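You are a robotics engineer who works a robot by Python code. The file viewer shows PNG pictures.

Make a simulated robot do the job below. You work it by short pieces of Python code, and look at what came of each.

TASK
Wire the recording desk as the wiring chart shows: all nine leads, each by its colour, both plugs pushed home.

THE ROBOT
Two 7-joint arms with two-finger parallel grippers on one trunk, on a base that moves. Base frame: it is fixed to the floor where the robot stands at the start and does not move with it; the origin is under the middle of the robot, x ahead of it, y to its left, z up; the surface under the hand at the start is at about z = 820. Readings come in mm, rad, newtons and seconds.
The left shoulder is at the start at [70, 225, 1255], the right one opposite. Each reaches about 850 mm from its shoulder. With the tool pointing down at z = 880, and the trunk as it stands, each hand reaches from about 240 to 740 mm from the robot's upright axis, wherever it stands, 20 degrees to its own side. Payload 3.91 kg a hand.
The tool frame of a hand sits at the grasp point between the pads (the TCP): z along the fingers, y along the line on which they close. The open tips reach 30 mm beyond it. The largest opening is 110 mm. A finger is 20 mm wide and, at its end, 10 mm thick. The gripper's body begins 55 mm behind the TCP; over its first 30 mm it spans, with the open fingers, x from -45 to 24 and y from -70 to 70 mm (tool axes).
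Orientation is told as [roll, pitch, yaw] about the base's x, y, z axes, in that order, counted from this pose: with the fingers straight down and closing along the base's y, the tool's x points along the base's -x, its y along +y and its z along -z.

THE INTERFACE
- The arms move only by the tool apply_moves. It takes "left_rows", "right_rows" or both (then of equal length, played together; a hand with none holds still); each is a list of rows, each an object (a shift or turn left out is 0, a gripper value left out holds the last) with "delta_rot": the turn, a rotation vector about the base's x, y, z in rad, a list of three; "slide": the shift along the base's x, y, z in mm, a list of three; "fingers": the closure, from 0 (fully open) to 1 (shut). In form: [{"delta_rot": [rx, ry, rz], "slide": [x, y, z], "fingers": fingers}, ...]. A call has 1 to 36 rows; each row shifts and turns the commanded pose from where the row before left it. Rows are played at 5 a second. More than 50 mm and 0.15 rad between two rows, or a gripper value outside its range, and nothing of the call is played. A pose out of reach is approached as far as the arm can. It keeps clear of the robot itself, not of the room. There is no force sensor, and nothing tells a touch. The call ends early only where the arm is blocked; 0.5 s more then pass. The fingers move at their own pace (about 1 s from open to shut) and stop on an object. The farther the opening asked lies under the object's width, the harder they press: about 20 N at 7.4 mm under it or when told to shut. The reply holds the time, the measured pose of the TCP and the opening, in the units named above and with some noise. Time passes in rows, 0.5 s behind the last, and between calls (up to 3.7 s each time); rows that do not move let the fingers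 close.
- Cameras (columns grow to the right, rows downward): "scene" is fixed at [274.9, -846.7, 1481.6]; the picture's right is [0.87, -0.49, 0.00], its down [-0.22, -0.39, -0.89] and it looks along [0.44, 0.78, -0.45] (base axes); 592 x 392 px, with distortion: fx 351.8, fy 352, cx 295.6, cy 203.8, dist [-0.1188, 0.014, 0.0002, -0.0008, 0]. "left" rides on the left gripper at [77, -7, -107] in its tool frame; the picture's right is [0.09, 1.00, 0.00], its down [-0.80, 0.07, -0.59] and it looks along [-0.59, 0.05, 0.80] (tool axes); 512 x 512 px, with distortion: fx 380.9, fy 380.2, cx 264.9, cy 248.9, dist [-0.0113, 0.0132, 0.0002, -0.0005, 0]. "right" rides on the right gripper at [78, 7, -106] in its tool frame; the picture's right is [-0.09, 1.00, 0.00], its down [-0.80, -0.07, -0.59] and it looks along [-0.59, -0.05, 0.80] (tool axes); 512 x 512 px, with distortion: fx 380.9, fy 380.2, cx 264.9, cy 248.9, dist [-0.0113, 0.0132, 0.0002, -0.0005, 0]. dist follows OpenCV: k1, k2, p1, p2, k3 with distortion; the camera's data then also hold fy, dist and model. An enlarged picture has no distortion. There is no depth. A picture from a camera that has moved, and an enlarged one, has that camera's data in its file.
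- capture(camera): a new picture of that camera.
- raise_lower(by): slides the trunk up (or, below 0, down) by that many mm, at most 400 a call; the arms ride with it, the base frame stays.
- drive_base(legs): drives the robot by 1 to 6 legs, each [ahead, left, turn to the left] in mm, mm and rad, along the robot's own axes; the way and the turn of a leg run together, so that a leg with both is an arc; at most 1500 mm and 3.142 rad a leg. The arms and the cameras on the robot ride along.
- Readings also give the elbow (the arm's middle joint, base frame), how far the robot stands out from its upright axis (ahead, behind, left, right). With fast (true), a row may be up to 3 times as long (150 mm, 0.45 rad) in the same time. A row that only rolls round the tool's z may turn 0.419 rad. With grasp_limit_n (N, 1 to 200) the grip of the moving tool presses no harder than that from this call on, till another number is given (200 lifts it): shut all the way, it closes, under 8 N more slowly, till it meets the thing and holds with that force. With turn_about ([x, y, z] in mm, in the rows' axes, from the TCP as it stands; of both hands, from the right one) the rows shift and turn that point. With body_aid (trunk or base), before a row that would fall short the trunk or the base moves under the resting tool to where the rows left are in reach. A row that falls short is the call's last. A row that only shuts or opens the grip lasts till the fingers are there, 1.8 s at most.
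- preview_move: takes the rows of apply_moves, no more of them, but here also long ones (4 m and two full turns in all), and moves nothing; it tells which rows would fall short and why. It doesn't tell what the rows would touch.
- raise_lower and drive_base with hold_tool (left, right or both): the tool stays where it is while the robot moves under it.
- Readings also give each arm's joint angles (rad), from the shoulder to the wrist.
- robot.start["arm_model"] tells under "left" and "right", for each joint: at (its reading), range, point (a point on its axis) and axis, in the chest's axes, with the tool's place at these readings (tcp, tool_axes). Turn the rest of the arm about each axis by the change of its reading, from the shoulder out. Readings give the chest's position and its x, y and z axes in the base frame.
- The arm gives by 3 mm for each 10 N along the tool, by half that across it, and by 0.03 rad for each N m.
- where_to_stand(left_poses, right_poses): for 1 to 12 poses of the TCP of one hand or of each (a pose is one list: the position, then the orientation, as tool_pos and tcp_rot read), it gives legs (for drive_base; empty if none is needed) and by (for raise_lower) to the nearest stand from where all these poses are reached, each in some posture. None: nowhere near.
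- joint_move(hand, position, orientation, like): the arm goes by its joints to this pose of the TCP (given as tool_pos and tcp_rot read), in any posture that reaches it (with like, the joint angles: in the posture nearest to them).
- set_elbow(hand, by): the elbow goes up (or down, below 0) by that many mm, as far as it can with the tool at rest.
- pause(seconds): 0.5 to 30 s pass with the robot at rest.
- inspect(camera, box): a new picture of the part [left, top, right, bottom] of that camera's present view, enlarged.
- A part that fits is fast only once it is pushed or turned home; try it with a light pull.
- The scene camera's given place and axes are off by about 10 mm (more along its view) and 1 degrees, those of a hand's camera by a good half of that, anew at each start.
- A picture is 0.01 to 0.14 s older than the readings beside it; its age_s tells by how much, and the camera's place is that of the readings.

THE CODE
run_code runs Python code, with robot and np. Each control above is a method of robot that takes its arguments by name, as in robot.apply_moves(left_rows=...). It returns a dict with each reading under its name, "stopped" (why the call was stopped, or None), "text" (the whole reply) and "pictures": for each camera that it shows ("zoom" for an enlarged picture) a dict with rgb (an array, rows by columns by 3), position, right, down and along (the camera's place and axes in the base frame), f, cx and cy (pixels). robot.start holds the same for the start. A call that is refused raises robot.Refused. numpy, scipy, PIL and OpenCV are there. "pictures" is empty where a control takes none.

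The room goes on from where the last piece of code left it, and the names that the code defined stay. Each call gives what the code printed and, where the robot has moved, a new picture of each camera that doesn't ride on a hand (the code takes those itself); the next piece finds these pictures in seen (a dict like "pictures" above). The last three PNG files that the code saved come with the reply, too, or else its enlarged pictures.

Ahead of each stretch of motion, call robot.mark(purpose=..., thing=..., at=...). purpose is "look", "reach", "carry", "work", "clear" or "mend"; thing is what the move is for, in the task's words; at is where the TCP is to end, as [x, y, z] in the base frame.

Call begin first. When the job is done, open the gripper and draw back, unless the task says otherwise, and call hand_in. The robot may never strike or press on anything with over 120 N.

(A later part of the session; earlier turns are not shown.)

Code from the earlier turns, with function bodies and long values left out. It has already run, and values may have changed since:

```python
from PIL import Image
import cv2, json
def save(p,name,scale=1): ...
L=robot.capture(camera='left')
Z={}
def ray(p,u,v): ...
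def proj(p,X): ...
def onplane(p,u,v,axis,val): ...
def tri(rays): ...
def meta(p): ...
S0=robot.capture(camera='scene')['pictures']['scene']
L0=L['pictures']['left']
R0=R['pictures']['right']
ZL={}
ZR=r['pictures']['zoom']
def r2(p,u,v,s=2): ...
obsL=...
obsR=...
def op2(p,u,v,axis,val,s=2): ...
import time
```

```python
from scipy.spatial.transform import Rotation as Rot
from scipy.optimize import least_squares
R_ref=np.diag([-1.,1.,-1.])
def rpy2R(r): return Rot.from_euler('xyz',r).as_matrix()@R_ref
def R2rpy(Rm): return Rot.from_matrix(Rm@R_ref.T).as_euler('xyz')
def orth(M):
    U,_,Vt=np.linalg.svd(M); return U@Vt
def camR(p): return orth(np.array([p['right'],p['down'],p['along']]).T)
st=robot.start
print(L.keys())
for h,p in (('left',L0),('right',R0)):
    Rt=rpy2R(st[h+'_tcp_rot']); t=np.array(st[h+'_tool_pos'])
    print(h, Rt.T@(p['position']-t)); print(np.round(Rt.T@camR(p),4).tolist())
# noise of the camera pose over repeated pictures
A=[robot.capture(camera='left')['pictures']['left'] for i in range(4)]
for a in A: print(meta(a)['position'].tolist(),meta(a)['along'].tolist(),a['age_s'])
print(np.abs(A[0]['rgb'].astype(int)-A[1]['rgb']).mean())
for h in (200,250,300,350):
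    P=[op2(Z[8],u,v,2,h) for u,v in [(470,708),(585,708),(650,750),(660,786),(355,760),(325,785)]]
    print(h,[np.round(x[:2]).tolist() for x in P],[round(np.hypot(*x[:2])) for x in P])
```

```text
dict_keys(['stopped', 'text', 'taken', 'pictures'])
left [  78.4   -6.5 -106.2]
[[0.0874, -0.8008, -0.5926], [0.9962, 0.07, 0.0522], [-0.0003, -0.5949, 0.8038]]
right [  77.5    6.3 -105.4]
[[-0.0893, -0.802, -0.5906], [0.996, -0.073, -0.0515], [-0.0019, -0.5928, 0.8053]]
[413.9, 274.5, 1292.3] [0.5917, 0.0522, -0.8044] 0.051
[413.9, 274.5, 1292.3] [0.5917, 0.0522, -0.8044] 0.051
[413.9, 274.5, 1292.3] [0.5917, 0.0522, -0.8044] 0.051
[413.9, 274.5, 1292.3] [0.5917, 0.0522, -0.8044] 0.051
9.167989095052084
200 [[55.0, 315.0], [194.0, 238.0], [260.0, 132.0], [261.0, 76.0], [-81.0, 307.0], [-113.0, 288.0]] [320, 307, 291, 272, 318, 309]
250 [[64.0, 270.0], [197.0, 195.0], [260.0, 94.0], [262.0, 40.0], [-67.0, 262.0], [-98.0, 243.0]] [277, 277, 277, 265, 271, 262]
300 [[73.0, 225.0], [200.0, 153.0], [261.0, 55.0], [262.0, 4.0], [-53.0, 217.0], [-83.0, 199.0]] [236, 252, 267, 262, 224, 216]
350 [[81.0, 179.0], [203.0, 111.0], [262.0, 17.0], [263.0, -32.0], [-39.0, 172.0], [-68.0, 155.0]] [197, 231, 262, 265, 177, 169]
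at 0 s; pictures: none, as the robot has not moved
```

```python
def nxy(p,u,v):
    o,d=ray(p,u,v); c=np.linalg.solve(np.array([p['right'],p['down'],p['along']]).T,d); return c[:2]/c[2]
def h2(u,s=2): return (u+.5)/s-.5
OBS=[]  # cam, pos, R, xy, point name, sigma(rad)
def addobs(cam,p,u,v,name,sig_px=1.0,s=2):
    OBS.append(dict(cam=cam,t=np.array(p['position'],float),R=camR(p),xy=nxy(p,h2(u,s),h2(v,s)),name=name,sig=sig_px/p['f']))
for k,(a,b) in obsL.items():
    addobs('left',ZL[a[0]],a[1],a[2],'L'+k,1.0); addobs('scene',Z[3],*b,'L'+k,1.0)
for k,(a,b) in obsR.items():
    addobs('right',ZR,*a,'R'+k,1.0); addobs('scene',Z[4],*b,'R'+k,1.0)
addobs('left',L0,702,60,'cFL',0.7); addobs('scene',Z[3],29,373,'cFL',1.0)
addobs('right',R0,142,267,'cFR',0.7); addobs('scene',Z[5],750,748,'cFR',1.0)
KNOWN={}
def toolpt(h,q): return np.array(st[h+'_tool_pos'])+rpy2R(st[h+'_tcp_rot'])@np.array(q,float)
for nm,cam,p,uv,h,q in [('f1','scene',Z[6],(711,755),'right',(0,-65,30)),('f2','scene',Z[6],(584,659),'right',(0,55,30)),('f3','scene',Z[7],(669,724),'left',(0,-65,30)),('f4','scene',Z[7],(608,662),'left',(0,55,30)),
  ('f5','left',L0,(207,333),'left',(10,-55,30)),('f6','left',L0,(221,418),'left',(-10,-55,30)),('f7','left',L0,(778,381),'left',(10,55,30)),('f8','left',L0,(755,458),'left',(-10,55,30)),
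  ('f9','right',R0,(266,345),'right',(10,-55,30)),('f10','right',R0,(291,428),'right',(-10,-55,30)),('f11','right',R0,(851,296),'right',(10,55,30)),('f12','right',R0,(838,385),'right',(-10,55,30))]:
    KNOWN[nm]=toolpt(h,q); addobs(cam,p,*uv,nm,2.0)
CAMS=['scene','left','right']
def solve0():
    names=sorted({o['name'] for o in OBS}-set(KNOWN))
    X0=[]
    for n in names:
        X0.append(tri([(o['t'],(lambda d:d/np.linalg.norm(d))(o['R']@np.r_[o['xy'],1])) for o in OBS if o['name']==n])[0])
    def res(x):
        r=[];P=dict(KNOWN);P.update({n:x[19+3*i:22+3*i] for i,n in enumerate(names)})
        dR=[Rot.from_rotvec(x[6*i+3:6*i+6]).as_matrix() for i in range(3)]
        for o in OBS:
            i=CAMS.index(o['cam']); c=dR[i].T@(o['R'].T@(P[o['name']]-o['t'])-x[6*i:6*i+3])
            r+=list((c[:2]/c[2]-o['xy'])/o['sig'])
        for i,(a,b) in enumerate([(10,.017),(5,.01),(5,.01)]): r+=list(x[6*i:6*i+3]/a)+list(x[6*i+3:6*i+6]/b)
        zd=x[18]
        for n in names:
            if n[0]=='c': r.append((P[n][2]-zd)/.3)
            elif n[1]!='s': r.append((P[n][2]-zd-6.5)/1.)
        r.append((zd-820)/15)
        return np.array(r)
    s=least_squares(res,np.r_[np.zeros(18),820,np.ravel(X0)],x_scale='jac')
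    C=np.linalg.inv(s.jac.T@s.jac)
    return s,names,np.sqrt(np.diag(C))
s,names,sd=solve0()
np.set_printoptions(precision=3)
for i in range(3): print(CAMS[i],s.x[6*i:6*i+3],np.degrees(s.x[6*i+3:6*i+6]),sd[6*i:6*i+3],np.degrees(sd[6*i+3:6*i+6]))
print('zd',s.x[18],sd[18],'cost',s.cost,len(s.fun))
np.set_printoptions(precision=1)
PT={n:s.x[19+3*i:22+3*i] for i,n in enumerate(names)}
for i,n in enumerate(names): print(n,PT[n],sd[19+3*i:22+3*i])
print([(o['name'],np.round(s.fun[2*i:2*i+2],1).tolist()) for i,o in enumerate(OBS) if o['name'][0]=='f'])
CAL={c:(s.x[6*i:6*i+3].copy(),s.x[6*i+3:6*i+6].copy()) for i,c in enumerate(CAMS)}
```

```text
scene [-3.269  7.896 11.731] [-0.713 -0.046  0.111] [2.615 2.626 6.271] [0.171 0.194 0.154]
left [6.198 1.898 4.172] [-0.002  0.129 -0.121] [1.295 0.839 0.931] [0.243 0.4   0.217]
right [-3.059  7.026  6.347] [-0.457 -0.525 -0.182] [1.045 0.735 0.962] [0.211 0.321 0.198]
zd 815.2651060600887 3.0043320784071263 cost 11.438096955029225 141
Lblack [822.8 296.2 821.7] [3.4 3.2 3.1]
Lblue [709.  217.5 821.7] [2.5 2.6 3. ]
Lgreen [732.7 378.4 821.8] [2.9 3.3 3.2]
Lorange [505.7 325.3 821.9] [1.5 2.3 3. ]
Lpink [791.  249.8 821.6] [3.1 2.9 3.1]
Lpurple [627.4 372.6 821.6] [2.1 2.9 3.1]
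Lred [831.5 396.7 821.7] [3.7 3.8 3.2]
LsPC [862.6 411.4 845.4] [4.  3.9 3.3]
LsPS [873.8 356.9 845.5] [3.9 3.6 3.2]
Lwhite [564.2 222.9 822.2] [1.7 2.2 2.9]
Lyellow [602.2 252.4 821.9] [1.9 2.4 2.9]
Rblue [ 838.1 -383.3  821.8] [3.5 3.3 3.1]
Rgreen [ 832.9 -228.   821.8] [3.4 2.7 3.1]
Rorange [ 639.6 -274.5  821.9] [2.1 2.3 3.1]
Rpink [ 921.5 -351.1  821.9] [4.2 3.4 3.1]
Rpurple [ 745.9 -230.1  821.8] [2.7 2.4 3.1]
Rwhite [ 692.6 -377.8  821.7] [2.5 2.9 3.1]
Ryellow [ 733.3 -348.1  822. ] [2.7 2.9 3.1]
cFL [462.2 379.5 815.3] [1.6 2.7 3. ]
cFR [ 647.7 -473.6  815.2] [2.5 3.5 3. ]
[('f1', [0.1, -0.1]), ('f2', [-0.2, 0.2]), ('f3', [-0.2, -0.0]), ('f4', [-0.1, -0.2]), ('f5', [0.1, -0.7]), ('f6', [0.5, 0.9]), ('f7', [0.2, -0.9]), ('f8', [-0.7, 1.0]), ('f9', [-0.1, -0.7]), ('f10', [0.9, 0.6]), ('f11', [-0.0, -0.7]), ('f12', [-0.7, 1.1])]
at 0 s; pictures: none, as the robot has not moved
```

```python
def fix(p,cam):
    q=dict(p); Rc=camR(p); dt,dr=CAL[cam]
    q['position']=np.array(p['position'])+Rc@dt; Rn=Rc@Rot.from_rotvec(dr).as_matrix()
    q['right'],q['down'],q['along']=Rn.T; return q
ZD=s.x[18]
dd=PT['cFL']-PT['cFR']; PSI=np.arctan2(-dd[0],dd[1]); O=(PT['cFL']+PT['cFR'])/2; O[2]=ZD
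RD=Rot.from_euler('z',PSI).as_matrix()
def toD(X): return (np.array(X)-O)@RD
def frD(x): return np.array(x)@RD.T+O
def onD(p,u,v,axis,val,s=2):
    o,d=ray(p,h2(u,s),h2(v,s)); o=toD(o); d=d@RD; return o+d*(val-o[axis])/d[axis]
print(np.degrees(PSI),O,'robot in desk frame',toD([0,0,0]))
for n in names: print(n,toD(PT[n]))
F={i:fix(Z[i],'scene') for i in Z}
print('Rblack',onD(F[4],890,252,2,6.5),'Rred',onD(F[4],706,110,2,6.5))
print('lower dev bottom corners',onD(F[0],336,584,2,0),onD(F[0],545,687,2,0),onD(F[1],129,525,2,0),onD(F[1],590,758,2,0),onD(F[2],257,496,2,0),onD(F[2],720,733,2,0))
uf=toD(PT['LsPC'])[0]
print('tops',onD(F[0],546,553,0,uf),onD(F[1],603,623,0,uf),onD(F[2],748,603,0,uf))
wR=toD(PT['cFR'])[1]
print('shelf back right top',onD(F[2],1007,409,1,wR), 'bottom', onD(F[2],1001,437,1,wR))
zs=onD(F[2],1007,409,1,wR)[2]
print('shelf front edge',onD(F[2],0,126,2,zs),onD(F[2],815,478,2,zs),onD(F[0],386,352,2,zs))
print('upper dev corners',[onD(F[i],u,v,2,zs) for i,u,v in [(0,538,397),(0,596,424),(0,723,474),(1,365,363),(1,584,451),(1,756,525),(1,921,592),(2,602,371),(2,806,455)]])
```

```text
12.268096573786414 [554.9 -47.1 815.3] robot in desk frame [-532.2  163.9 -815.3]
Lblack [334.7 278.5   6.5]
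Lblue [206.8 225.8   6.4]
Lgreen [264.2 378.    6.5]
Lorange [ 31.1 374.4   6.6]
Lpink [293.7 239.9   6.4]
Lpurple [160.  394.7   6.3]
Lred [364.5 374.9   6.5]
LsPC [398.  382.6  30.1]
LsPS [397.4 327.   30.3]
Lwhite [ 66.5 261.8   6.9]
Lyellow [109.8 282.6   6.6]
Rblue [ 205.3 -388.7    6.6]
Rgreen [ 233.2 -235.9    6.5]
Rorange [  34.5 -240.2    6.6]
Rpink [ 293.6 -374.9    6.6]
Rpurple [ 147.8 -219.5    6.5]
Rwhite [  64.3 -352.4    6.5]
Ryellow [ 110.3 -332.1    6.8]
cFL [  0.  436.5  -0. ]
cFR [   0.  -436.5   -0.1]
Rblack [ 334.1 -336.1    6.5] Rred [ 356.7 -239.7    6.5]
lower dev bottom corners [398.8 410.9   0. ] [402.1 245.5   0. ] [400.7 221.4   0. ] [403.4 -97.4   0. ] [ 401.1 -141.6    0. ] [ 401.7 -401.6    0. ]
tops [398.  239.8  76.3] [ 398.  -101.2   76. ] [ 398.  -401.6   73.9]
shelf back right top [ 548.9 -436.5  127.7] bottom [ 552.  -436.5  111.4]
shelf front edge [438.2  88.5 127.7] [ 428.  -405.5  127.7] [428.  398.7 127.7]
upper dev corners [array([444.6, 298.3, 127.7]), array([441.9, 252.4, 127.7]), array([444.1, 166.6, 127.7]), array([442.1,  90.8, 127.7]), array([444.4, -47.1, 127.7]), array([ 442.1, -145.5,  127.7]), array([ 443.1, -228.1,  127.7]), array([ 442.6, -295.5,  127.7]), array([ 443. , -394.1,  127.7])]
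at 0 s; pictures: none, as the robot has not moved
```

```python
SOCK={}
for n,i,u,v,uf in [('POWER:CAMERA',0,366,550,400),('POWER:SCREEN',0,433,583,400),('POWER:RECORDER',0,504,619,400),('RECORDER:POWER',1,175,503,400),('RECORDER:DISK',1,255,544,400),('RECORDER:CAMERA',1,340,586,400),('RECORDER:SCREEN',1,430,630,400),('RECORDER:SOUND',1,525,677,400),
  ('MIXER:OUTPUT',2,337,490,400),('MIXER:MIC',2,475,559,400),('MIXER:SPEAKER',2,627,634,400),('CAMERA:POWER',0,419,318,443),('CAMERA:VIDEO',0,496,349,443),('DRIVE:DATA',0,656,413,443),('SCREEN:POWER',1,415,349,443),('SCREEN:VIDEO',1,527,394,443),('MICROPHONE:OUTPUT',1,839,520,443),('SPEAKER:INPUT',2,705,377,443)]:
    SOCK[n]=onD(F[i],u,v,0,uf); print(n,SOCK[n])
print('screen bottom-left',onD(F[1],340,222,0,460),'bottom right',onD(F[1],680,345,0,460),'top right',onD(F[1],712,75,0,460))
print('camera top corner',onD(F[0],534,133,0,443),'lens',onD(F[0],455,180,0,443), onD(F[0],395,188,1,347))
print('speaker top',onD(F[2],879,143,0,443))
tR=np.array(st['right_tool_pos']); RR=rpy2R(st['right_tcp_rot'])
def gt(u,v,axis,val):
    o,d=ray(F[6],h2(u),h2(v)); o=(o-tR)@RR; d=d@RR; return o+d*(val-o[axis])/d[axis]
print('rail bottom corners',gt(633,518,0,24),gt(515,455,0,24),'top',gt(628,458,0,24),'purple top',gt(622,378,0,24),gt(512,333,0,24))
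print('near end face',gt(753,503,1,-52),gt(753,445,1,-52))
print('cam box',[gt(u,v,1,-5) for u,v in [(376,346),(425,295),(373,240),(322,284)]])
print('wrist',gt(552,75,1,-25),gt(730,80,1,0),gt(482,80,1,0))
print('finger',gt(680,700,1,-65),gt(738,690,1,-65),gt(676,562,1,-70),gt(743,556,1,-70),gt(680,530,1,-70))
```

```text
POWER:CAMERA [400.  385.1  28.3]
POWER:SCREEN [400.  329.7  28.4]
POWER:RECORDER [400. 274.  28.]
RECORDER:POWER [400.  184.   27.9]
RECORDER:DISK [400.  123.1  27.2]
RECORDER:CAMERA [400.   62.2  27.4]
RECORDER:SCREEN [400.    1.7  27.8]
RECORDER:SOUND [400.  -58.3  27.9]
MIXER:OUTPUT [ 400.  -189.8   28. ]
MIXER:MIC [ 400.  -270.8   27.7]
MIXER:SPEAKER [ 400.  -351.4   28. ]
CAMERA:POWER [443.  389.5 145.2]
CAMERA:VIDEO [443.  328.3 145.1]
DRIVE:DATA [443.  211.4 145.3]
SCREEN:POWER [443.   59.1 145.4]
SCREEN:VIDEO [443.  -12.2 145.4]
MICROPHONE:OUTPUT [ 443.  -185.2  145.2]
SPEAKER:INPUT [ 443.  -343.3  145.2]
screen bottom-left [460.  128.5 187.6] bottom right [460.  -83.  188.6] top right [460.  -84.6 314.5]
camera top corner [443.  298.4 262.5] lens [443.  358.2 225.7] [396.2 347.  234. ]
speaker top [ 443.  -392.6  277.8]
rail bottom corners [ 24.  -62.1 -58.1] [ 24.   49.1 -56.8] top [ 24.  -60.6 -77.8] purple top [  24.   -59.3 -103.4] [  24.    41.6 -102.6]
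near end face [-25.7 -52.  -54.6] [-26.3 -52.  -74.7]
cam box [array([  88. ,   -5. , -110.8]), array([  69.8,   -5. , -125.5]), array([  85.2,   -5. , -143.8]), array([ 103.4,   -5. , -131.5])]
wrist [  27.8  -25.  -191.8] [ -46.9    0.  -186.9] [  42.3   -0.  -189.6]
finger [ 11.2 -65.    7.3] [-11.4 -65.    7.7] [ 12.6 -70.  -43.5] [-12.5 -70.  -42. ] [ 10.6 -70.  -54.1]
at 0 s; pictures: none, as the robot has not moved
```

```python
FS=fix(S0,'scene'); FR0=fix(R0,'right'); FL0=fix(L0,'left')
# pole
def plane(p,a,b,s):
    o,d1=ray(p,h2(a[0],s),h2(a[1],s)); _,d2=ray(p,h2(b[0],s),h2(b[1],s)); n=np.cross(d1,d2); return n/np.linalg.norm(n),o
n1,o1=plane(FS,(423,390),(497,60),1); n2,o2=plane(FR0,(0,388),(177,335),2)
for z in (300,800,1200):
    xy=np.linalg.solve([n1[:2],n2[:2]],[n1@o1-n1[2]*z,n2@o2-n2[2]*z]); print('pole',toD([*xy,z]))
print('wall shelf bracket',onD(FS,497,30,0,555,1),onD(FS,312,25,0,555,1),'shelf back',onD(FS,400,16,0,555,1))
zsh=onD(FS,400,16,0,555,1)[2]; print('front',onD(FS,248,17,2,zsh,1))
AM=st['arm_model']
def rotm(a,th):
    K=np.array([[0,-a[2],a[1]],[a[2],0,-a[0]],[-a[1],a[0],0]]); return np.eye(3)+np.sin(th)*K+(1-np.cos(th))*K@K
MOD={h:dict(q0=np.array(AM[h]['at']),ax=[np.array(a)/np.linalg.norm(a) for a in AM[h]['axis']],pt=np.array(AM[h]['point']),tcp=np.array(AM[h]['tcp']),Rt=orth(np.array(AM[h]['tool_axes']).T),lim=np.array(AM[h]['range'])) for h in ('left','right')}
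def fk(h,q):
    m=MOD[h]; Rm=np.eye(3); t=np.zeros(3); P=[];A=[]
    for i in range(7):
        P.append(Rm@m['pt'][i]+t); A.append(Rm@m['ax'][i])
        Ri=rotm(m['ax'][i],q[i]-m['q0'][i]); t=t+Rm@(m['pt'][i]-Ri@m['pt'][i]); Rm=Rm@Ri
    return Rm@m['tcp']+t,Rm@m['Rt'],np.array(P),np.array(A)
def ik(h,p,Rt,q,it=60,mid=0.0):
    q=np.array(q,float); lim=MOD[h]['lim']
    for k in range(it):
        x,Rx,P,A=fk(h,q); e=np.r_[(p-x)/300,Rot.from_matrix(Rt@Rx.T).as_rotvec()]
        if np.linalg.norm(e)<1e-3 and (mid==0 or k>it*0.6): break
        J=np.vstack([np.cross(A,x-P).T/300,A.T])
        Ji=J.T@np.linalg.inv(J@J.T+1e-3*np.eye(6)); dq=Ji@e
        if mid and k<it*0.6:
            g=np.exp(-(q-lim[:,0])/0.25)-np.exp(-(lim[:,1]-q)/0.25); dq+=(np.eye(7)-Ji@J)@g*mid
        dq*=min(1,0.4/np.abs(dq).max()); q=np.clip(q+dq,lim[:,0],lim[:,1])
    x,Rx,P,A=fk(h,q)
    return q,np.linalg.norm(p-x)+300*np.linalg.norm(Rot.from_matrix(Rt@Rx.T).as_rotvec())
for h in MOD:
    x,Rx,P,A=fk(h,MOD[h]['q0']); print(h,P)
    q=MOD[h]['q0'].copy()
    for a in (0.035,0.3,0.6,1.0,1.5,2,2.5):
        q[3]=a; x,Rx,P,A=fk(h,q); print(a,np.linalg.norm(P[5]-P[1]).round(),end='; ')
    print()
```

```text
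pole [ 203.2 -519.2 -515.3]
pole [  55.2 -558.4  -15.3]
pole [ -63.2 -589.7  384.7]
wall shelf bracket [ 555.  -356.4  666.7] [555.  315.7 665.4] shelf back [555.  -63.  693.7]
front [353.4 438.1 693.7]
left [[ 64.6 154.3   0.6]
 [ 64.6 224.3   0.6]
 [ 99.6 275.2  66. ]
 [198.8 384.6 216.7]
 [443.  241.2 178.9]
 [480.4 279.2 126.1]
 [480.9 279.2  71.1]]
0.035 610.0; 0.3 608.0; 0.6 594.0; 1.0 555.0; 1.5 475.0; 2 368.0; 2.5 240.0; 
right [[  64.6 -155.7    0.4]
 [  64.6 -225.7    0.3]
 [ 118.5 -248.1   68.9]
 [ 257.6 -286.7  222.7]
 [ 498.2 -132.6  222.8]
 [ 537.9 -179.4  179.6]
 [ 538.3 -179.4  124.6]]
0.035 599.0; 0.3 597.0; 0.6 583.0; 1.0 545.0; 1.5 467.0; 2 362.0; 2.5 237.0;
at 0 s; pictures: none, as the robot has not moved
```

```python
def RDk(yaw,tilt,roll=0):
    return Rot.from_euler('z',np.radians(yaw)).as_matrix()@Rot.from_euler('x',np.radians(roll)).as_matrix()@Rot.from_euler('y',-np.radians(tilt)).as_matrix()@R_ref
PLUG={n:toD(PT[n]) for n in names if n[0] in 'LR' and n[1]!='s'}
PLUG['Rblack']=np.array([334.1,-336.1,6.5]); PLUG['Rred']=np.array([356.7,-239.7,6.5])
def margin(h,q):
    lim=MOD[h]['lim']; return np.minimum(q-lim[:,0],lim[:,1]-q)
rng=np.random.default_rng(0)
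def allsol(h,pD,RDt,stand,n=12):
    ub,wb,hd,zc=stand; Rb=Rot.from_euler('z',np.radians(hd)).as_matrix()
    c=np.array([ub,wb,zc-ZD])+Rb@[5,0,0]
    p=Rb.T@(pD-c); Rt=Rb.T@RDt; out=[]
    lim=MOD[h]['lim']
    for i in range(n):
        q,e=ik(h,p,Rt,rng.uniform(lim[:,0],lim[:,1]),it=80,mid=0.3)
        if e<1.5: out.append((margin(h,q).min(),q))
    return sorted(out,key=lambda a:-a[0])
np.set_printoptions(precision=2)
t0=time.time()
for h,nm,yaw in [('left','Lred',80),('left','POWER:CAMERA',0),('left','Lgreen',90),('left','Lorange',90),('right','Rblack',-80),('right','MIXER:MIC',0),('right','Rpurple',-90)]:
    Rt=RDk(yaw,30); tip=PLUG[nm] if nm in PLUG else SOCK[nm]-[17,0,0]
    so=allsol(h,tip-30*Rt[:,2],Rt,(-300,0,0,1130),n=16)
    print(h,nm)
    last=[]
    for m,q in so:
        if all(np.abs(q-l).max()>0.6 for l in last): print('   ',round(m,2),q,'elbow',fk(h,q)[2][3].round()); last.append(q)
print(time.time()-t0)
```

```text
left Lred
    0.27 [ 0.94  0.27 -0.65  0.86  0.98 -1.74  0.64] elbow [ 311.  294. -158.]
    0.25 [ 0.83  0.34 -0.45  1.06  0.16 -1.75  1.33] elbow [ 289.  316. -177.]
    0.16 [ 1.69  0.21 -2.4   0.66 -1.31  0.2  -2.84] elbow [360. 274.  24.]
    0.07 [ 1.55 -0.33  1.75  0.83  1.05  0.51 -0.8 ] elbow [355. 145.  -8.]
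left POWER:CAMERA
    0.55 [ 0.69  0.18  0.44  1.27 -0.87 -1.46  0.4 ] elbow [ 266.  285. -214.]
    0.54 [ 1.64  0.94 -1.81  1.26 -0.92 -0.07  1.89] elbow [257. 455.  11.]
    0.44 [ 0.66  0.04  0.37  1.37  0.17 -1.51 -0.54] elbow [ 263.  244. -224.]
    0.29 [ 1.12  0.88 -0.9   1.18 -1.18 -0.44  1.57] elbow [253. 446. -77.]
    0.16 [ 1.75 -0.24  1.98  1.23  1.   -0.16 -2.59] elbow [357. 172.  46.]
    0.08 [-1.07  2.41  0.51  1.34 -0.51  0.19  2.3 ] elbow [274. 417.  97.]
left Lgreen
    0.08 [ 1.88  0.47 -2.37  1.28 -1.39  0.07 -2.42] elbow [330. 347.  73.]
    0.01 [ 0.55  0.45 -0.32  1.51  0.05 -2.    1.58] elbow [ 224.  349. -222.]
left Lorange
    0.12 [-0.81  2.45  0.41  2.31 -1.27 -0.08 -1.84] elbow [247. 410. 151.]
    0.0 [ 2.21  0.86 -2.55  2.3  -1.47 -0.15 -1.87] elbow [238. 445. 109.]
right Rblack
    0.14 [ 0.74  0.35 -0.47  1.26  0.12 -1.87  1.44] elbow [ 271. -319. -197.]
    0.12 [ 1.78  0.26 -2.35  0.95 -1.35  0.12 -2.66] elbow [ 354. -290.   48.]
right MIXER:MIC
    0.44 [ 1.56  0.79 -1.67  1.36 -1.03 -0.26  2.09] elbow [ 290. -424.   -2.]
    0.42 [ 0.56  0.02  0.16  1.48 -0.28 -1.52  0.13] elbow [ 243. -235. -242.]
    0.38 [ 0.59 -0.02  0.05  1.46  0.5  -1.52 -0.54] elbow [ 248. -220. -238.]
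    0.24 [ 1.16  0.74 -1.    1.3  -1.23 -0.57  1.84] elbow [ 284. -415.  -82.]
    0.02 [-1.13  2.54  0.7   1.44 -0.66  0.04  2.45] elbow [ 301. -385.   95.]
    0.0 [ 1.99 -0.4   2.39  1.43  0.7   0.01 -2.64] elbow [ 327. -121.  102.]
right Rpurple
    0.16 [ 2.07  0.17 -2.41  1.8  -1.31  0.28 -1.76] elbow [ 332. -265.  132.]
5.582957029342651
at 0 s; pictures: none, as the robot has not moved
```

```python
QN=np.array([1.7,0.7,-1.9,1.3,-1.0,-0.2,1.5])
def tochest(pD,RDt,stand):
    ub,wb,hd,zc=stand; Rb=Rot.from_euler('z',np.radians(hd)).as_matrix()
    c=np.array([ub,wb,zc-ZD])+Rb@[5,0,0]
    return Rb.T@(pD-c),Rb.T@RDt
def best(h,pD,RDt,stand,yaw):
    p,Rt=tochest(pD,RDt,stand); q=QN.copy(); q[6]=2.0+np.radians(yaw)*(1 if h=='left' else -1)*0.9; q[6]=min(q[6],2.9)
    b=(-1,None)
    for q7 in (q[6],-2.5):
        q[6]=q7; qq,e=ik(h,p,Rt,q,it=50,mid=0.3)
        if e<1.5:
            m=margin(h,qq); m[3]-=0.4
            if m.min()>b[0]: b=(m.min(),qq)
    return b
WB=np.arange(-500,501,100)
def scan(h,nm,yaw,tilt,zc):
    Rt=RDk(yaw,tilt); tip=PLUG[nm] if nm in PLUG else SOCK[nm]-[17,0,0]
    out=[best(h,tip-30*Rt[:,2],Rt,(-300,w,0,zc),yaw) for w in WB]
    return ' '.join(('  .  ' if m<0 else f'{m:.2f}'+('+' if q[6]>0 else '-')) for m,q in out)
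t0=time.time()
print(' '*32,' '.join(f'{w:5d}' for w in WB))
for zc in (1100,1200,1280):
  for nm,yaw,tilt in [('Lred',80,25),('Lgreen',90,25),('Lyellow',90,25),('Lorange',90,25),('Rred',-80,25),('Rgreen',-90,25),('Ryellow',-90,25),('Rorange',-90,25),('RECORDER:SCREEN',0,25),('SCREEN:VIDEO',0,25),('CAMERA:POWER',0,40)]:
    print(f'{zc} left {nm:22s}',scan('left',nm,yaw,tilt,zc))
print(time.time()-t0)
```

```text
-500  -400  -300  -200  -100     0   100   200   300   400   500
1100 left Lred                     .     .     .     .     .   0.12- 0.10- 0.04+ 0.14+   .     .  
1100 left Lgreen                   .     .     .   0.01- 0.10- 0.09- 0.10- 0.11- 0.06-   .     .  
1100 left Lyellow                0.18+ 0.01+   .     .   0.01- 0.05- 0.13- 0.26- 0.01-   .     .  
1100 left Lorange                  .   0.12+   .     .     .     .     .     .   0.08- 0.01-   .  
1100 left Rred                   0.39+ 0.47+ 0.51+ 0.34+ 0.08+   .     .     .     .     .     .  
1100 left Rgreen                 0.35+ 0.44+ 0.50+ 0.54+ 0.46+ 0.10+   .     .     .     .     .  
1100 left Ryellow                0.02+ 0.02+ 0.14+ 0.35+ 0.29+   .     .     .     .     .     .  
1100 left Rorange                  .     .     .     .   0.14+ 0.26+   .     .     .     .     .  
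1100 left RECORDER:SCREEN        0.37+ 0.42+ 0.40+ 0.37+ 0.33+ 0.27+   .     .     .     .     .  
1100 left SCREEN:VIDEO             .   0.30+ 0.31+ 0.30+ 0.28+ 0.05+   .     .     .     .     .  
1100 left CAMERA:POWER             .     .     .     .   0.49+ 0.47+ 0.44+ 0.39+ 0.34+ 0.28+   .  
1200 left Lred                     .     .     .     .   0.09+ 0.13+ 0.27+ 0.26+ 0.01+   .     .  
1200 left Lgreen                   .     .     .   0.14+ 0.26+ 0.17- 0.15- 0.12- 0.04- 0.08+   .  
1200 left Lyellow                0.22+ 0.06+ 0.08- 0.09- 0.10- 0.15- 0.21- 0.21- 0.00-   .     .  
1200 left Lorange                  .   0.28+   .   0.08- 0.00-   .     .   0.02- 0.23-   .     .  
1200 left Rred                   0.24+ 0.37+ 0.34+ 0.17+   .     .     .     .     .     .     .  
1200 left Rgreen                 0.47+ 0.52+ 0.55+ 0.57+ 0.43+ 0.02+   .     .     .     .     .  
1200 left Ryellow                0.14+ 0.15+ 0.27+ 0.48+ 0.28+   .     .     .     .     .     .  
1200 left Rorange                  .     .     .   0.04+ 0.27+ 0.27+   .     .     .     .     .  
1200 left RECORDER:SCREEN        0.28+ 0.58+ 0.54+ 0.48+ 0.42+ 0.37+ 0.08+   .     .     .     .  
1200 left SCREEN:VIDEO           0.03+ 0.41+ 0.39+ 0.37+ 0.33+ 0.04+   .     .     .     .     .  
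1200 left CAMERA:POWER             .     .     .   0.05+ 0.55+ 0.65+ 0.59+ 0.52+ 0.44+ 0.38+ 0.14+
1280 left Lred                     .     .     .     .     .   0.11+ 0.15+ 0.04+   .     .     .  
1280 left Lgreen                   .     .     .   0.11- 0.52+ 0.37+ 0.27+ 0.22+ 0.24+   .     .  
1280 left Lyellow                  .   0.18+ 0.10- 0.27- 0.19- 0.18- 0.19- 0.17- 0.01+   .     .  
1280 left Lorange                  .   0.24+   .   0.06- 0.24- 0.14- 0.13- 0.20- 0.19-   .     .  
1280 left Rred                   0.01+ 0.13+ 0.10+   .     .     .     .     .     .     .     .  
1280 left Rgreen                 0.57+ 0.60+ 0.61+ 0.61+ 0.35+   .     .     .     .     .     .  
1280 left Ryellow                0.31+ 0.32+ 0.43+ 0.58+ 0.25+   .     .     .     .     .     .  
1280 left Rorange                0.15+ 0.07+ 0.09+ 0.22+ 0.44+ 0.28+   .     .     .     .     .  
1280 left RECORDER:SCREEN        0.06+ 0.44+ 0.60+ 0.61+ 0.49+ 0.20+   .     .     .     .     .  
1280 left SCREEN:VIDEO             .   0.36+ 0.49+ 0.44+ 0.36+   .     .     .     .     .     .  
1280 left CAMERA:POWER             .     .     .     .   0.48+ 0.74+ 0.76+ 0.68+ 0.60+ 0.48+ 0.14+
18.814026832580566
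at 0 s; pictures: none, as the robot has not moved
```

```python
ZRf=fix(ZR,'right')
o1,d1=ray(FS,460,240); o2,d2=ray(ZRf,h2(70),h2(880))
o1=toD(o1);o2=toD(o2);d1=d1@RD;d2=d2@RD
tt=np.linalg.solve(np.array([d1[:2],-d2[:2]]).T,(o2-o1)[:2]); print('pole',(o1+tt[0]*d1),(o2+tt[1]*d2))
def tpose(nm,yaw,tilt):
    Rt=RDk(yaw,tilt); tip=PLUG[nm] if nm in PLUG else SOCK[nm]-[17,0,0]
    return tip-30*Rt[:,2],Rt
def best1(h,pD,RDt,stand,yaw):
    p,Rt=tochest(pD,RDt,stand); q=QN.copy(); q[6]=2.0-abs(np.radians(yaw))*0.8
    qq,e=ik(h,p,Rt,q,it=40,mid=0.3)
    if e>1.5: return -e/300,qq
    m=margin(h,qq); m[3]-=0.4
    return m.min(),qq
JOBS={'A1':('right',[('Lred',82,20),('POWER:CAMERA',0,20)]),
'A2':('right',[('Lblack',90,30),('MICROPHONE:OUTPUT',0,30),('Lpink',90,30)]),
'A2b':('right',[('Lpink',90,30),('MIXER:SPEAKER',0,30)]),
'A3':('right',[('Lgreen',90,30),('RECORDER:SOUND',0,30),('Lblue',90,42),('CAMERA:VIDEO',0,42)]),
'A4':('right',[('Lpurple',90,30),('SCREEN:VIDEO',0,30),('Lyellow',90,30),('POWER:RECORDER',0,30)]),
'A5':('right',[('Lwhite',90,30),('DRIVE:DATA',0,30),('Lorange',90,30),('POWER:SCREEN',0,30)]),
'B1':('left',[('Rred',-75,42),('CAMERA:POWER',0,42)]),
'B2':('left',[('Rblack',-90,30),('MIXER:MIC',0,30)]),
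'B3':('left',[('Rpink',-90,30),('SPEAKER:INPUT',0,30),('Rgreen',-90,30),('MIXER:OUTPUT',0,30)]),
'B4':('left',[('Rblue',-90,30),('RECORDER:CAMERA',0,30),('Rpurple',-90,30),('RECORDER:SCREEN',0,30)]),
'B5':('left',[('Ryellow',-90,30),('RECORDER:POWER',0,30),('Rwhite',-90,30),('RECORDER:DISK',0,30)])}
t0=time.time()
for k in list(JOBS)[:6]:
    h,ps=JOBS[k]; out=[]
    for wb in (0,100,200,300,400):
        for hd in (0,15,30):
            for zc in (1200,1280):
                m=1
                for nm,yaw,tilt in ps:
                    m=min(m,best1(h,*tpose(nm,yaw,tilt),(-305,wb,hd,zc),yaw)[0])
                    if m<0: break
                out.append((round(m,2),wb,hd,zc))
    print(k,[tuple(map(float,o)) for o in sorted(out,reverse=True)[:7]])
print(time.time()-t0)
```

```text
pole [ 247.86 -481.51  238.65] [ 247.86 -481.51    8.25]
A1 [(0.44, 400.0, 30.0, 1280.0), (0.4, 400.0, 15.0, 1280.0), (0.37, 300.0, 30.0, 1280.0), (0.32, 400.0, 15.0, 1200.0), (0.3, 400.0, 30.0, 1200.0), (0.27, 300.0, 15.0, 1200.0), (0.24, 300.0, 30.0, 1200.0)]
A2 [(0.62, 300.0, 30.0, 1280.0), (0.62, 200.0, 30.0, 1280.0), (0.56, 100.0, 30.0, 1280.0), (0.52, 300.0, 15.0, 1280.0), (0.43, 300.0, 15.0, 1200.0), (0.41, 200.0, 15.0, 1200.0), (0.39, 200.0, 15.0, 1280.0)]
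A2b [(0.65, 100.0, 30.0, 1280.0), (0.65, 100.0, 30.0, 1200.0), (0.62, 100.0, 15.0, 1200.0), (0.59, 0.0, 30.0, 1280.0), (0.51, 100.0, 15.0, 1280.0), (0.51, 0.0, 30.0, 1200.0), (0.5, 200.0, 30.0, 1200.0)]
A3 [(0.58, 400.0, 15.0, 1280.0), (0.49, 300.0, 15.0, 1280.0), (0.48, 200.0, 15.0, 1280.0), (0.46, 400.0, 0.0, 1200.0), (0.44, 100.0, 30.0, 1280.0), (0.42, 300.0, 0.0, 1280.0), (0.42, 300.0, 0.0, 1200.0)]
A4 [(0.37, 300.0, 0.0, 1280.0), (0.33, 400.0, 0.0, 1280.0), (0.29, 200.0, 15.0, 1280.0), (0.28, 100.0, 30.0, 1280.0), (0.21, 300.0, 0.0, 1200.0), (0.17, 300.0, 15.0, 1280.0), (0.16, 400.0, 0.0, 1200.0)]
A5 [(0.19, 300.0, 0.0, 1280.0), (0.14, 200.0, 15.0, 1280.0), (0.14, 100.0, 30.0, 1280.0), (0.12, 400.0, 0.0, 1280.0), (0.05, 100.0, 15.0, 1200.0), (0.04, 300.0, 0.0, 1200.0), (0.03, 300.0, 15.0, 1280.0)]
10.08996319770813
at 0 s; pictures: none, as the robot has not moved
```

```python
for k in list(JOBS)[6:]:
    h,ps=JOBS[k]; out=[]
    for wb in (0,-100,-200,-300,-400):
        for hd in (0,-15,-30):
            for zc in (1200,1280):
                m=1
                for nm,yaw,tilt in ps:
                    m=min(m,best1(h,*tpose(nm,yaw,tilt),(-305,wb,hd,zc),yaw)[0])
                    if m<0: break
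                out.append((round(m,2),wb,hd,zc))
    print(k,[tuple(map(float,o)) for o in sorted(out,reverse=True)[:7]])
r=robot.inspect(camera='scene',box=[268,122,312,166]); Z[9]=r['pictures']['zoom']; save(Z[9],'z9.png',2)
r=robot.inspect(camera='scene',box=[380,0,592,392]); Z[10]=r['pictures']['zoom']; save(Z[10],'z10.png',2)
```

```text
B1 [(0.67, -100.0, -30.0, 1200.0), (0.66, -100.0, -30.0, 1280.0), (0.64, -100.0, -15.0, 1200.0), (0.54, 0.0, -30.0, 1280.0), (0.52, 0.0, -30.0, 1200.0), (0.41, -100.0, -15.0, 1280.0), (0.41, -200.0, -30.0, 1280.0)]
B2 [(0.58, -400.0, -15.0, 1280.0), (0.55, -300.0, -30.0, 1280.0), (0.5, -400.0, -30.0, 1280.0), (0.49, -400.0, -15.0, 1200.0), (0.48, -200.0, -30.0, 1280.0), (0.48, -300.0, -15.0, 1280.0), (0.39, -300.0, -15.0, 1200.0)]
B3 [(0.4, -400.0, -15.0, 1280.0), (0.39, -400.0, 0.0, 1280.0), (0.38, -400.0, -30.0, 1280.0), (0.35, -300.0, -15.0, 1280.0), (0.34, -400.0, 0.0, 1200.0), (0.3, -300.0, -30.0, 1280.0), (0.3, -400.0, -15.0, 1200.0)]
B4 [(0.47, -300.0, 0.0, 1280.0), (0.37, -100.0, -15.0, 1280.0), (0.37, -200.0, 0.0, 1200.0), (0.36, -400.0, 0.0, 1280.0), (0.33, -400.0, 0.0, 1200.0), (0.32, -200.0, -15.0, 1280.0), (0.31, 0.0, -30.0, 1200.0)]
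B5 [(0.6, -100.0, -15.0, 1280.0), (0.54, -200.0, 0.0, 1280.0), (0.48, 0.0, -30.0, 1280.0), (0.44, -100.0, -15.0, 1200.0), (0.37, -100.0, -30.0, 1280.0), (0.37, -200.0, 0.0, 1200.0), (0.35, 0.0, -30.0, 1200.0)]
at 0 s; pictures: z9.png, z10.png
```

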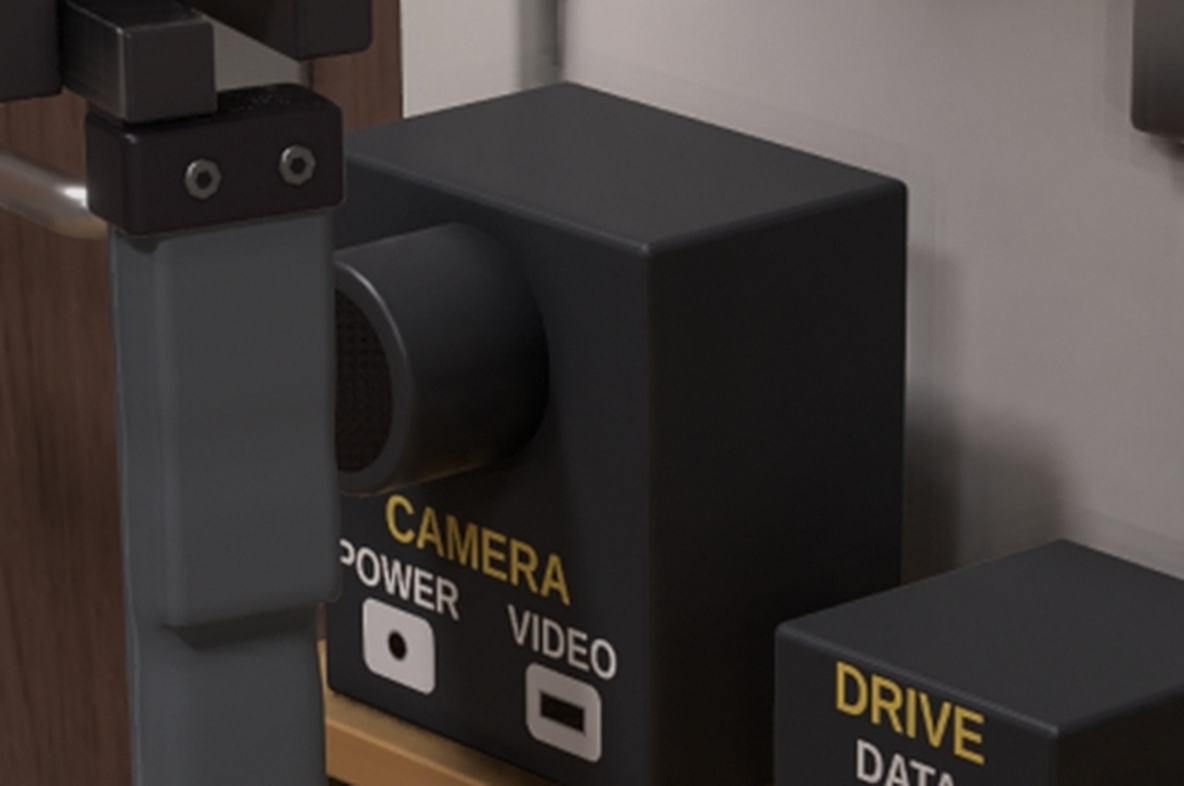

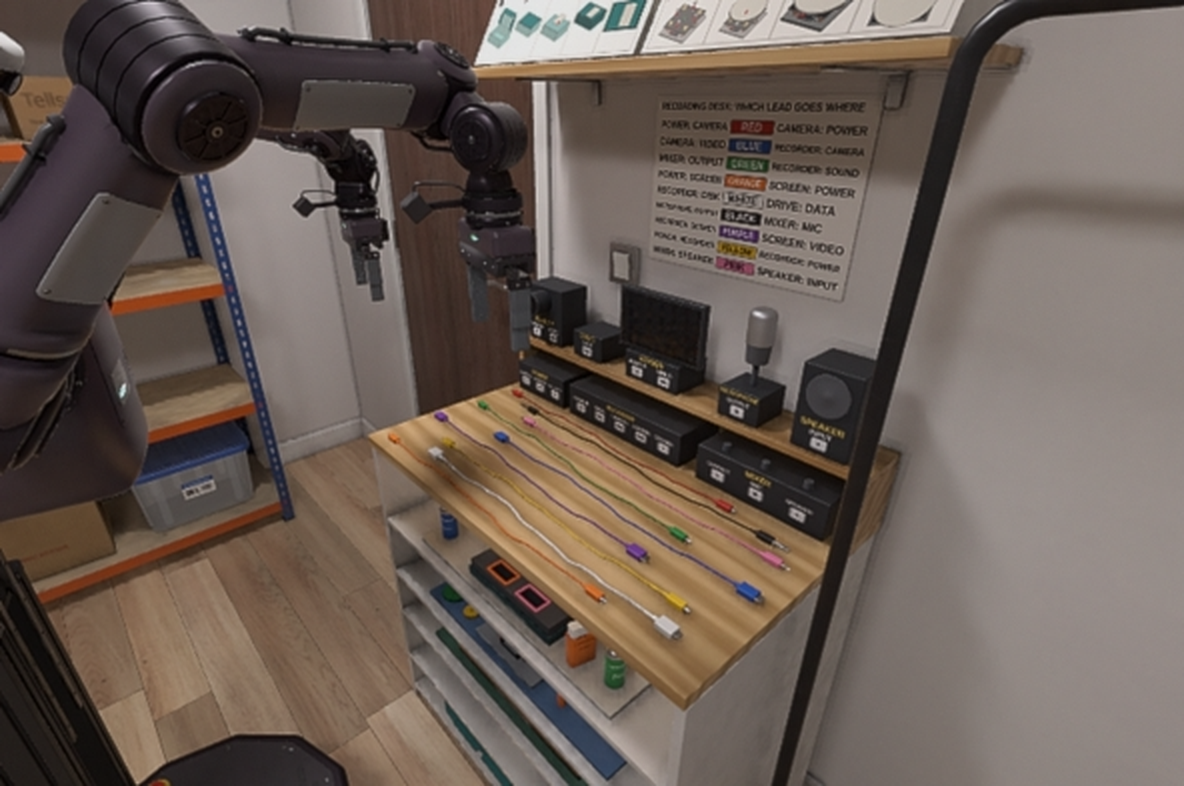

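```python
F[9]=fix(Z[9],'scene')
base=np.array([onD(F[9],u,v,0,443)[1:] for u,v in [(468,225),(510,250),(535,290),(549,350),(545,400),(525,445)]])
def circ(P):
    A=np.c_[2*P,np.ones(len(P))]; x=np.linalg.lstsq(A,(P**2).sum(1),rcond=None)[0]; return x[:2],np.sqrt(x[2]+x[:2]@x[:2])
print(circ(base))
for uu in (400,410,420):
    print(uu,circ(np.array([onD(F[9],u,v,0,uu)[1:] for u,v in [(338,262),(375,285),(400,330),(413,395),(408,450),(385,488),(350,496)]])))
FZL={i:fix(ZL[i],'left') for i in ZL}
for nm,i,pts in [('orange',0,[(621,166),(627,229),(781,209),(778,145)]),('yellow',0,[(224,621),(232,680),(369,664),(364,606)]),('white',0,[(76,410),(94,507),(238,490),(226,394)]),('purple',0,[(767,763),(773,847),(906,834),(903,752)]),('green',1,[(724,394),(727,436),(847,431),(846,388)]),('black',1,[(374,645),(379,685),(487,677),(484,638)]),('red',1,[(737,696),(741,734),(850,727),(848,689)])]:
    P=np.array([onD(FZL[i],u,v,2,13) for u,v in pts]); print(nm,P[:,:2].round(1).tolist(),'len',np.linalg.norm(P[2]-P[1]).round(1),'wid',np.linalg.norm(P[0]-P[1]).round(1))
for nm,i,a,b in [('orange',0,(781,165),(830,161)),('white',0,(232,435),(277,431)),('purple',0,(904,785),(945,782)),('green',1,(846,393),(902,391)),('black',1,(485,641),(596,635)),('red',1,(849,693),(882,691))]:
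    print(nm,'pin',np.linalg.norm(onD(FZL[i],*a,2,6.5)-onD(FZL[i],*b,2,6.5)))
print(robot.where_to_stand(right_poses=[[*frD(tpose('Lred',82,20)[0]),*R2rpy(RD@tpose('Lred',82,20)[1])],[*frD(tpose('POWER:CAMERA',0,20)[0]),*R2rpy(RD@tpose('POWER:CAMERA',0,20)[1])]])['text'])
```

```text
(array([358.39, 227.65]), np.float64(26.88068670893562))
400 (array([355.03, 228.64]), np.float64(27.368032036606635))
410 (array([367.75, 223.58]), np.float64(27.69331934183656))
420 (array([380.46, 218.53]), np.float64(28.018606647070154))
orange [[26.0, 359.6], [37.0, 359.7], [37.1, 388.7], [26.0, 388.7]] len 29.0 wid 11.0
yellow [[102.6, 269.1], [115.5, 268.3], [115.6, 297.6], [103.0, 298.6]] len 29.4 wid 12.9
white [[56.8, 248.6], [76.0, 247.7], [76.2, 277.3], [57.4, 278.6]] len 29.6 wid 19.2
purple [[148.4, 379.7], [168.5, 379.9], [169.0, 409.3], [149.5, 409.0]] len 29.4 wid 20.2
green [[255.7, 362.9], [268.4, 362.7], [270.5, 392.3], [257.6, 392.5]] len 29.7 wid 12.7
black [[324.8, 265.1], [339.0, 264.2], [339.7, 293.4], [326.0, 294.4]] len 29.2 wid 14.2
red [[354.9, 359.6], [369.0, 359.8], [370.1, 389.5], [356.1, 389.4]] len 29.7 wid 14.1
orange pin 9.206692351946382
white pin 9.147816635028105
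purple pin 9.02405111942594
green pin 13.840304124916829
black pin 29.874670887545143
red pin 8.996019707413963
legs: [[150.0, 150.0, 0.0], [0.0, 0.0, 1.047]]
by: -100.0
at 0 s; pictures: scene
```

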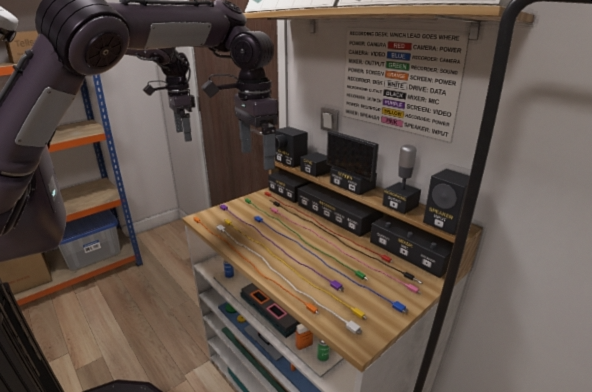

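```python
ST=dict(st); LOG=[]
def upd(r):
    for k,v in r.items():
        if k not in('pictures','text'): ST[k]=v
    LOG.append({k:v for k,v in r.items() if k not in('pictures',)})
    if r.get('stopped'): print('STOPPED',r['stopped'])
    return r
def standnow():
    x,y,hd=ST['robot x, y, heading']; p=toD([x,y,0]); return np.array([p[0],p[1],np.degrees(hd-PSI),ST['chest position'][2]])
def drive_to(u,w,hd):
    x,y,h0=ST['robot x, y, heading']; T=frD([u,w,0])[:2]-[x,y]; th=np.radians(hd)+PSI-h0
    c,s_=np.cos(h0),np.sin(h0); d=np.array([c*T[0]+s_*T[1],-s_*T[0]+c*T[1]])
    if abs(th)>1e-3:
        V=np.array([[np.sin(th),-(1-np.cos(th))],[1-np.cos(th),np.sin(th)]])/th; d=np.linalg.solve(V,d)
    r=upd(robot.drive_base(legs=[[float(d[0]),float(d[1]),float(th)]])); print('stand',standnow()); return r
robot.mark(purpose='reach',thing='red lead, left plug',at=[float(v) for v in frD(tpose('Lred',82,20)[0])])
r=drive_to(-400,300,20); print(r['text'])
Lp=robot.capture(camera='left')['pictures']['left']; Rp=robot.capture(camera='right')['pictures']['right']
save(Lp,'l.png',2); save(Rp,'r.png',2)
```

```text
stand [-403.92  298.01   20.05 1255.6 ]
time: 2.6
left_tool_pos: [367.2, 659.4, 1185.9]
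left_tcp_rot: [-0.002, 0.001, 0.563]
left_finger_gap: 110.0
left_joint angles: [-0.496, 2.539, 0.614, 1.688, -1.302, 0.785, 2.342]
left_elbow: [70.5, 597.9, 1468.8]
right_tool_pos: [660.8, 302.5, 1240.2]
right_tcp_rot: [-0.001, 0.002, 0.563]
right_finger_gap: 110.0
right_joint angles: [2.471, 0.25, -2.365, 1.26, -1.464, 0.955, 2.267]
right_elbow: [474.5, 60.9, 1475.8]
trunk travel left (down, up): [-750.0, 190.0]
robot x, y, heading: [96.9, 158.3, 0.564]
stands out: [603.0, 265.0, 467.0, 364.0]
chest position: [102.9, 162.5, 1255.6]
chest axes: [[0.8456, 0.5338, -0.0046], [-0.5338, 0.8456, -0.001], [0.0033, 0.0033, 1.0]]
at 3 s; pictures: scene, l.png, r.png
```

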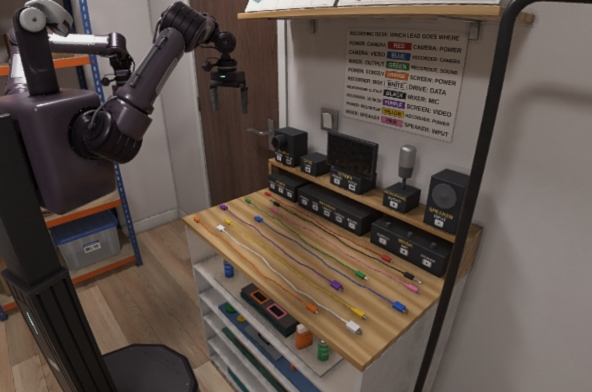

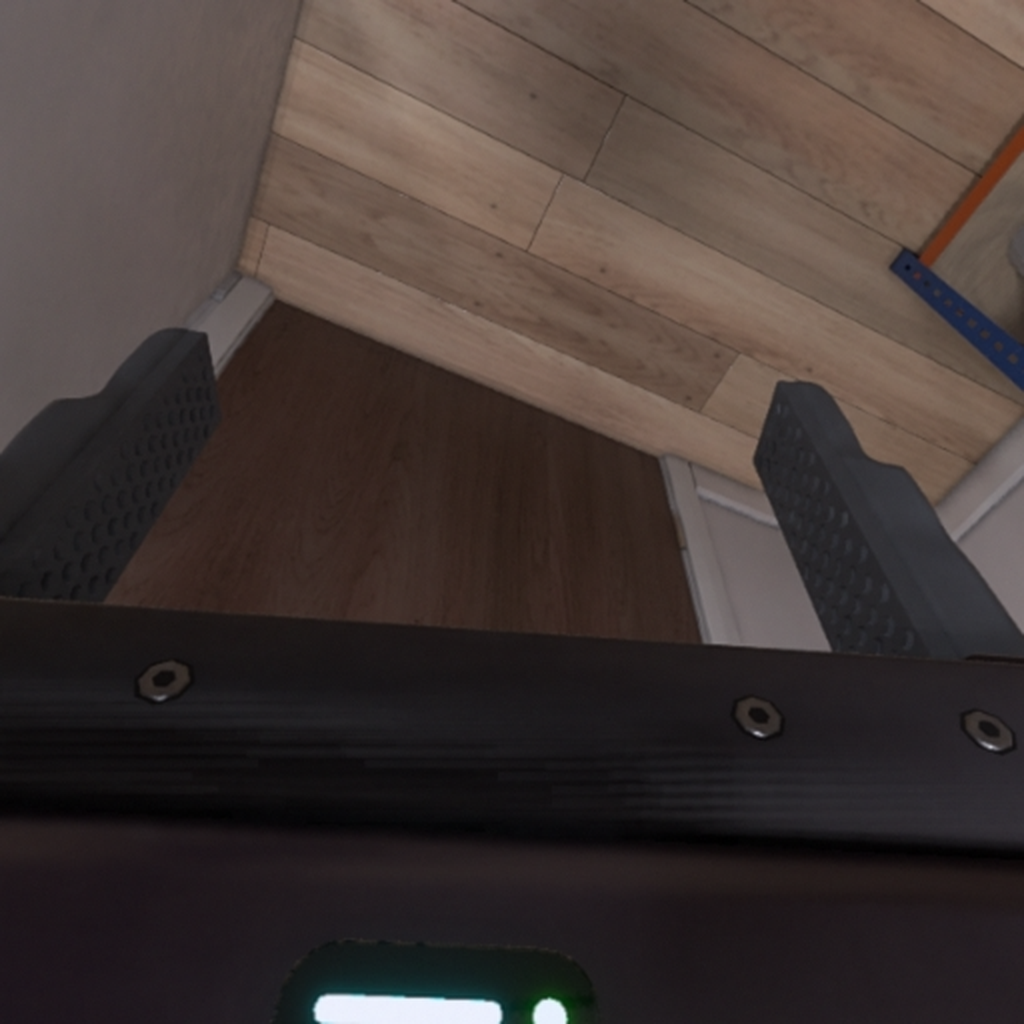

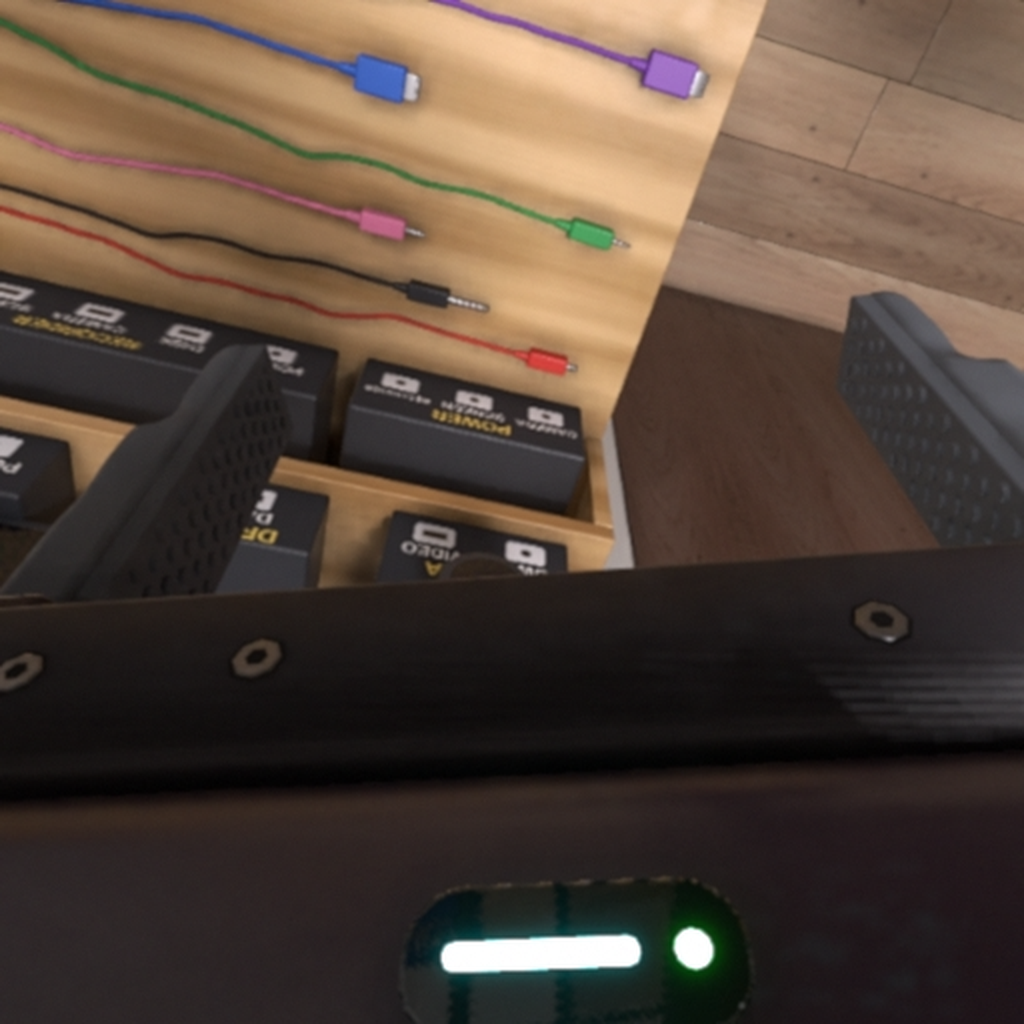

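```python
from scipy import ndimage as ndi
def full(cam): return robot.capture(camera=cam)['pictures'][cam]
def zoom(cam,XD,half,n=2,base=None):
    b=base or full(cam); fb=fix(b,cam); X=frD(XD); uv=proj(fb,X)[0]; dist=(X-fb['position'])@fb['along']
    H,W=b['rgb'].shape[:2]
    if dist<=0 or not(0<=uv[0]<W and 0<=uv[1]<H): return None
    hp=max(half*b['f']/dist,H/12); hx=hp*W/H
    cx=np.clip(uv[0],min(hx,W/2),max(W-hx,W/2)); cy=np.clip(uv[1],min(hp,H/2),max(H-hp,H/2))
    box=[int(max(0,cx-hx)),int(max(0,cy-hp)),int(min(W,cx+hx)),int(min(H,cy+hp))]
    ps=[robot.inspect(camera=cam,box=box)['pictures']['zoom'] for i in range(n)]
    p=dict(ps[0]); p['rgb']=np.mean([q['rgb'] for q in ps],0).astype(np.uint8); p['cam']=cam; p['time']=ST['time']
    if cam!='scene': p['tool']=(np.array(ST[cam+'_tool_pos']),np.array(ST[cam+'_tcp_rot']))
    return p
def rect(p,c,ax1,ax2,h1,h2_,res=0.1):
    fp=fix(p,p['cam']); a=np.arange(-h1,h1+1e-6,res); b=np.arange(-h2_,h2_+1e-6,res)
    G=np.array(c)[None,None]+a[None,:,None]*np.array(ax1)+b[:,None,None]*np.array(ax2)
    uv=proj(fp,frD(G.reshape(-1,3))).reshape(len(b),len(a),2).astype(np.float32)
    return cv2.remap(np.asarray(p['rgb']),uv[...,0],uv[...,1],cv2.INTER_CUBIC),a,b
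def mosaic(ims,cols,name,size=None):
    if size: ims=[cv2.resize(i,size,interpolation=cv2.INTER_AREA if i.shape[1]>size[0] else cv2.INTER_CUBIC) for i in ims]
    h=max(i.shape[0] for i in ims); w=max(i.shape[1] for i in ims); rows=-(-len(ims)//cols)
    M=np.zeros((rows*h,cols*w,3),np.uint8)
    for k,i in enumerate(ims): M[k//cols*h:k//cols*h+i.shape[0],k%cols*w:k%cols*w+i.shape[1]]=i
    Image.fromarray(M).save(name)
SH=[]  # (name, picture)
t0=time.time()
bs=full('scene')
for n in SOCK:
    p=zoom('scene',SOCK[n],20,n=4,base=bs); SH.append((n,p))
print(time.time()-t0)
mosaic([rect(p,SOCK[n],(0,-1,0),(0,0,-1),20,15,0.15)[0] for n,p in SH],5,'m.png')
k0=len(SH)
for n in ['POWER:CAMERA','POWER:SCREEN','POWER:RECORDER','RECORDER:DISK','RECORDER:CAMERA','CAMERA:POWER','CAMERA:VIDEO']:
    SH.append((n,zoom('right',SOCK[n],20,n=3,base=Rp)))
mosaic([rect(p,SOCK[n],(0,-1,0),(0,0,-1),20,15,0.15)[0] for n,p in SH[k0:]],5,'m2.png')
PH=[]
for n in ['Lred','Lblack','Lpink','Lgreen','Lblue','Lpurple']:
    PH.append((n,zoom('right',PLUG[n],45,n=3,base=Rp)))
mosaic([p['rgb'] for n,p in PH],3,'m3.png')
print(time.time()-t0)
```

```text
27.23698377609253
47.19975423812866
at 3 s; pictures: m.png, m2.png, m3.png
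```

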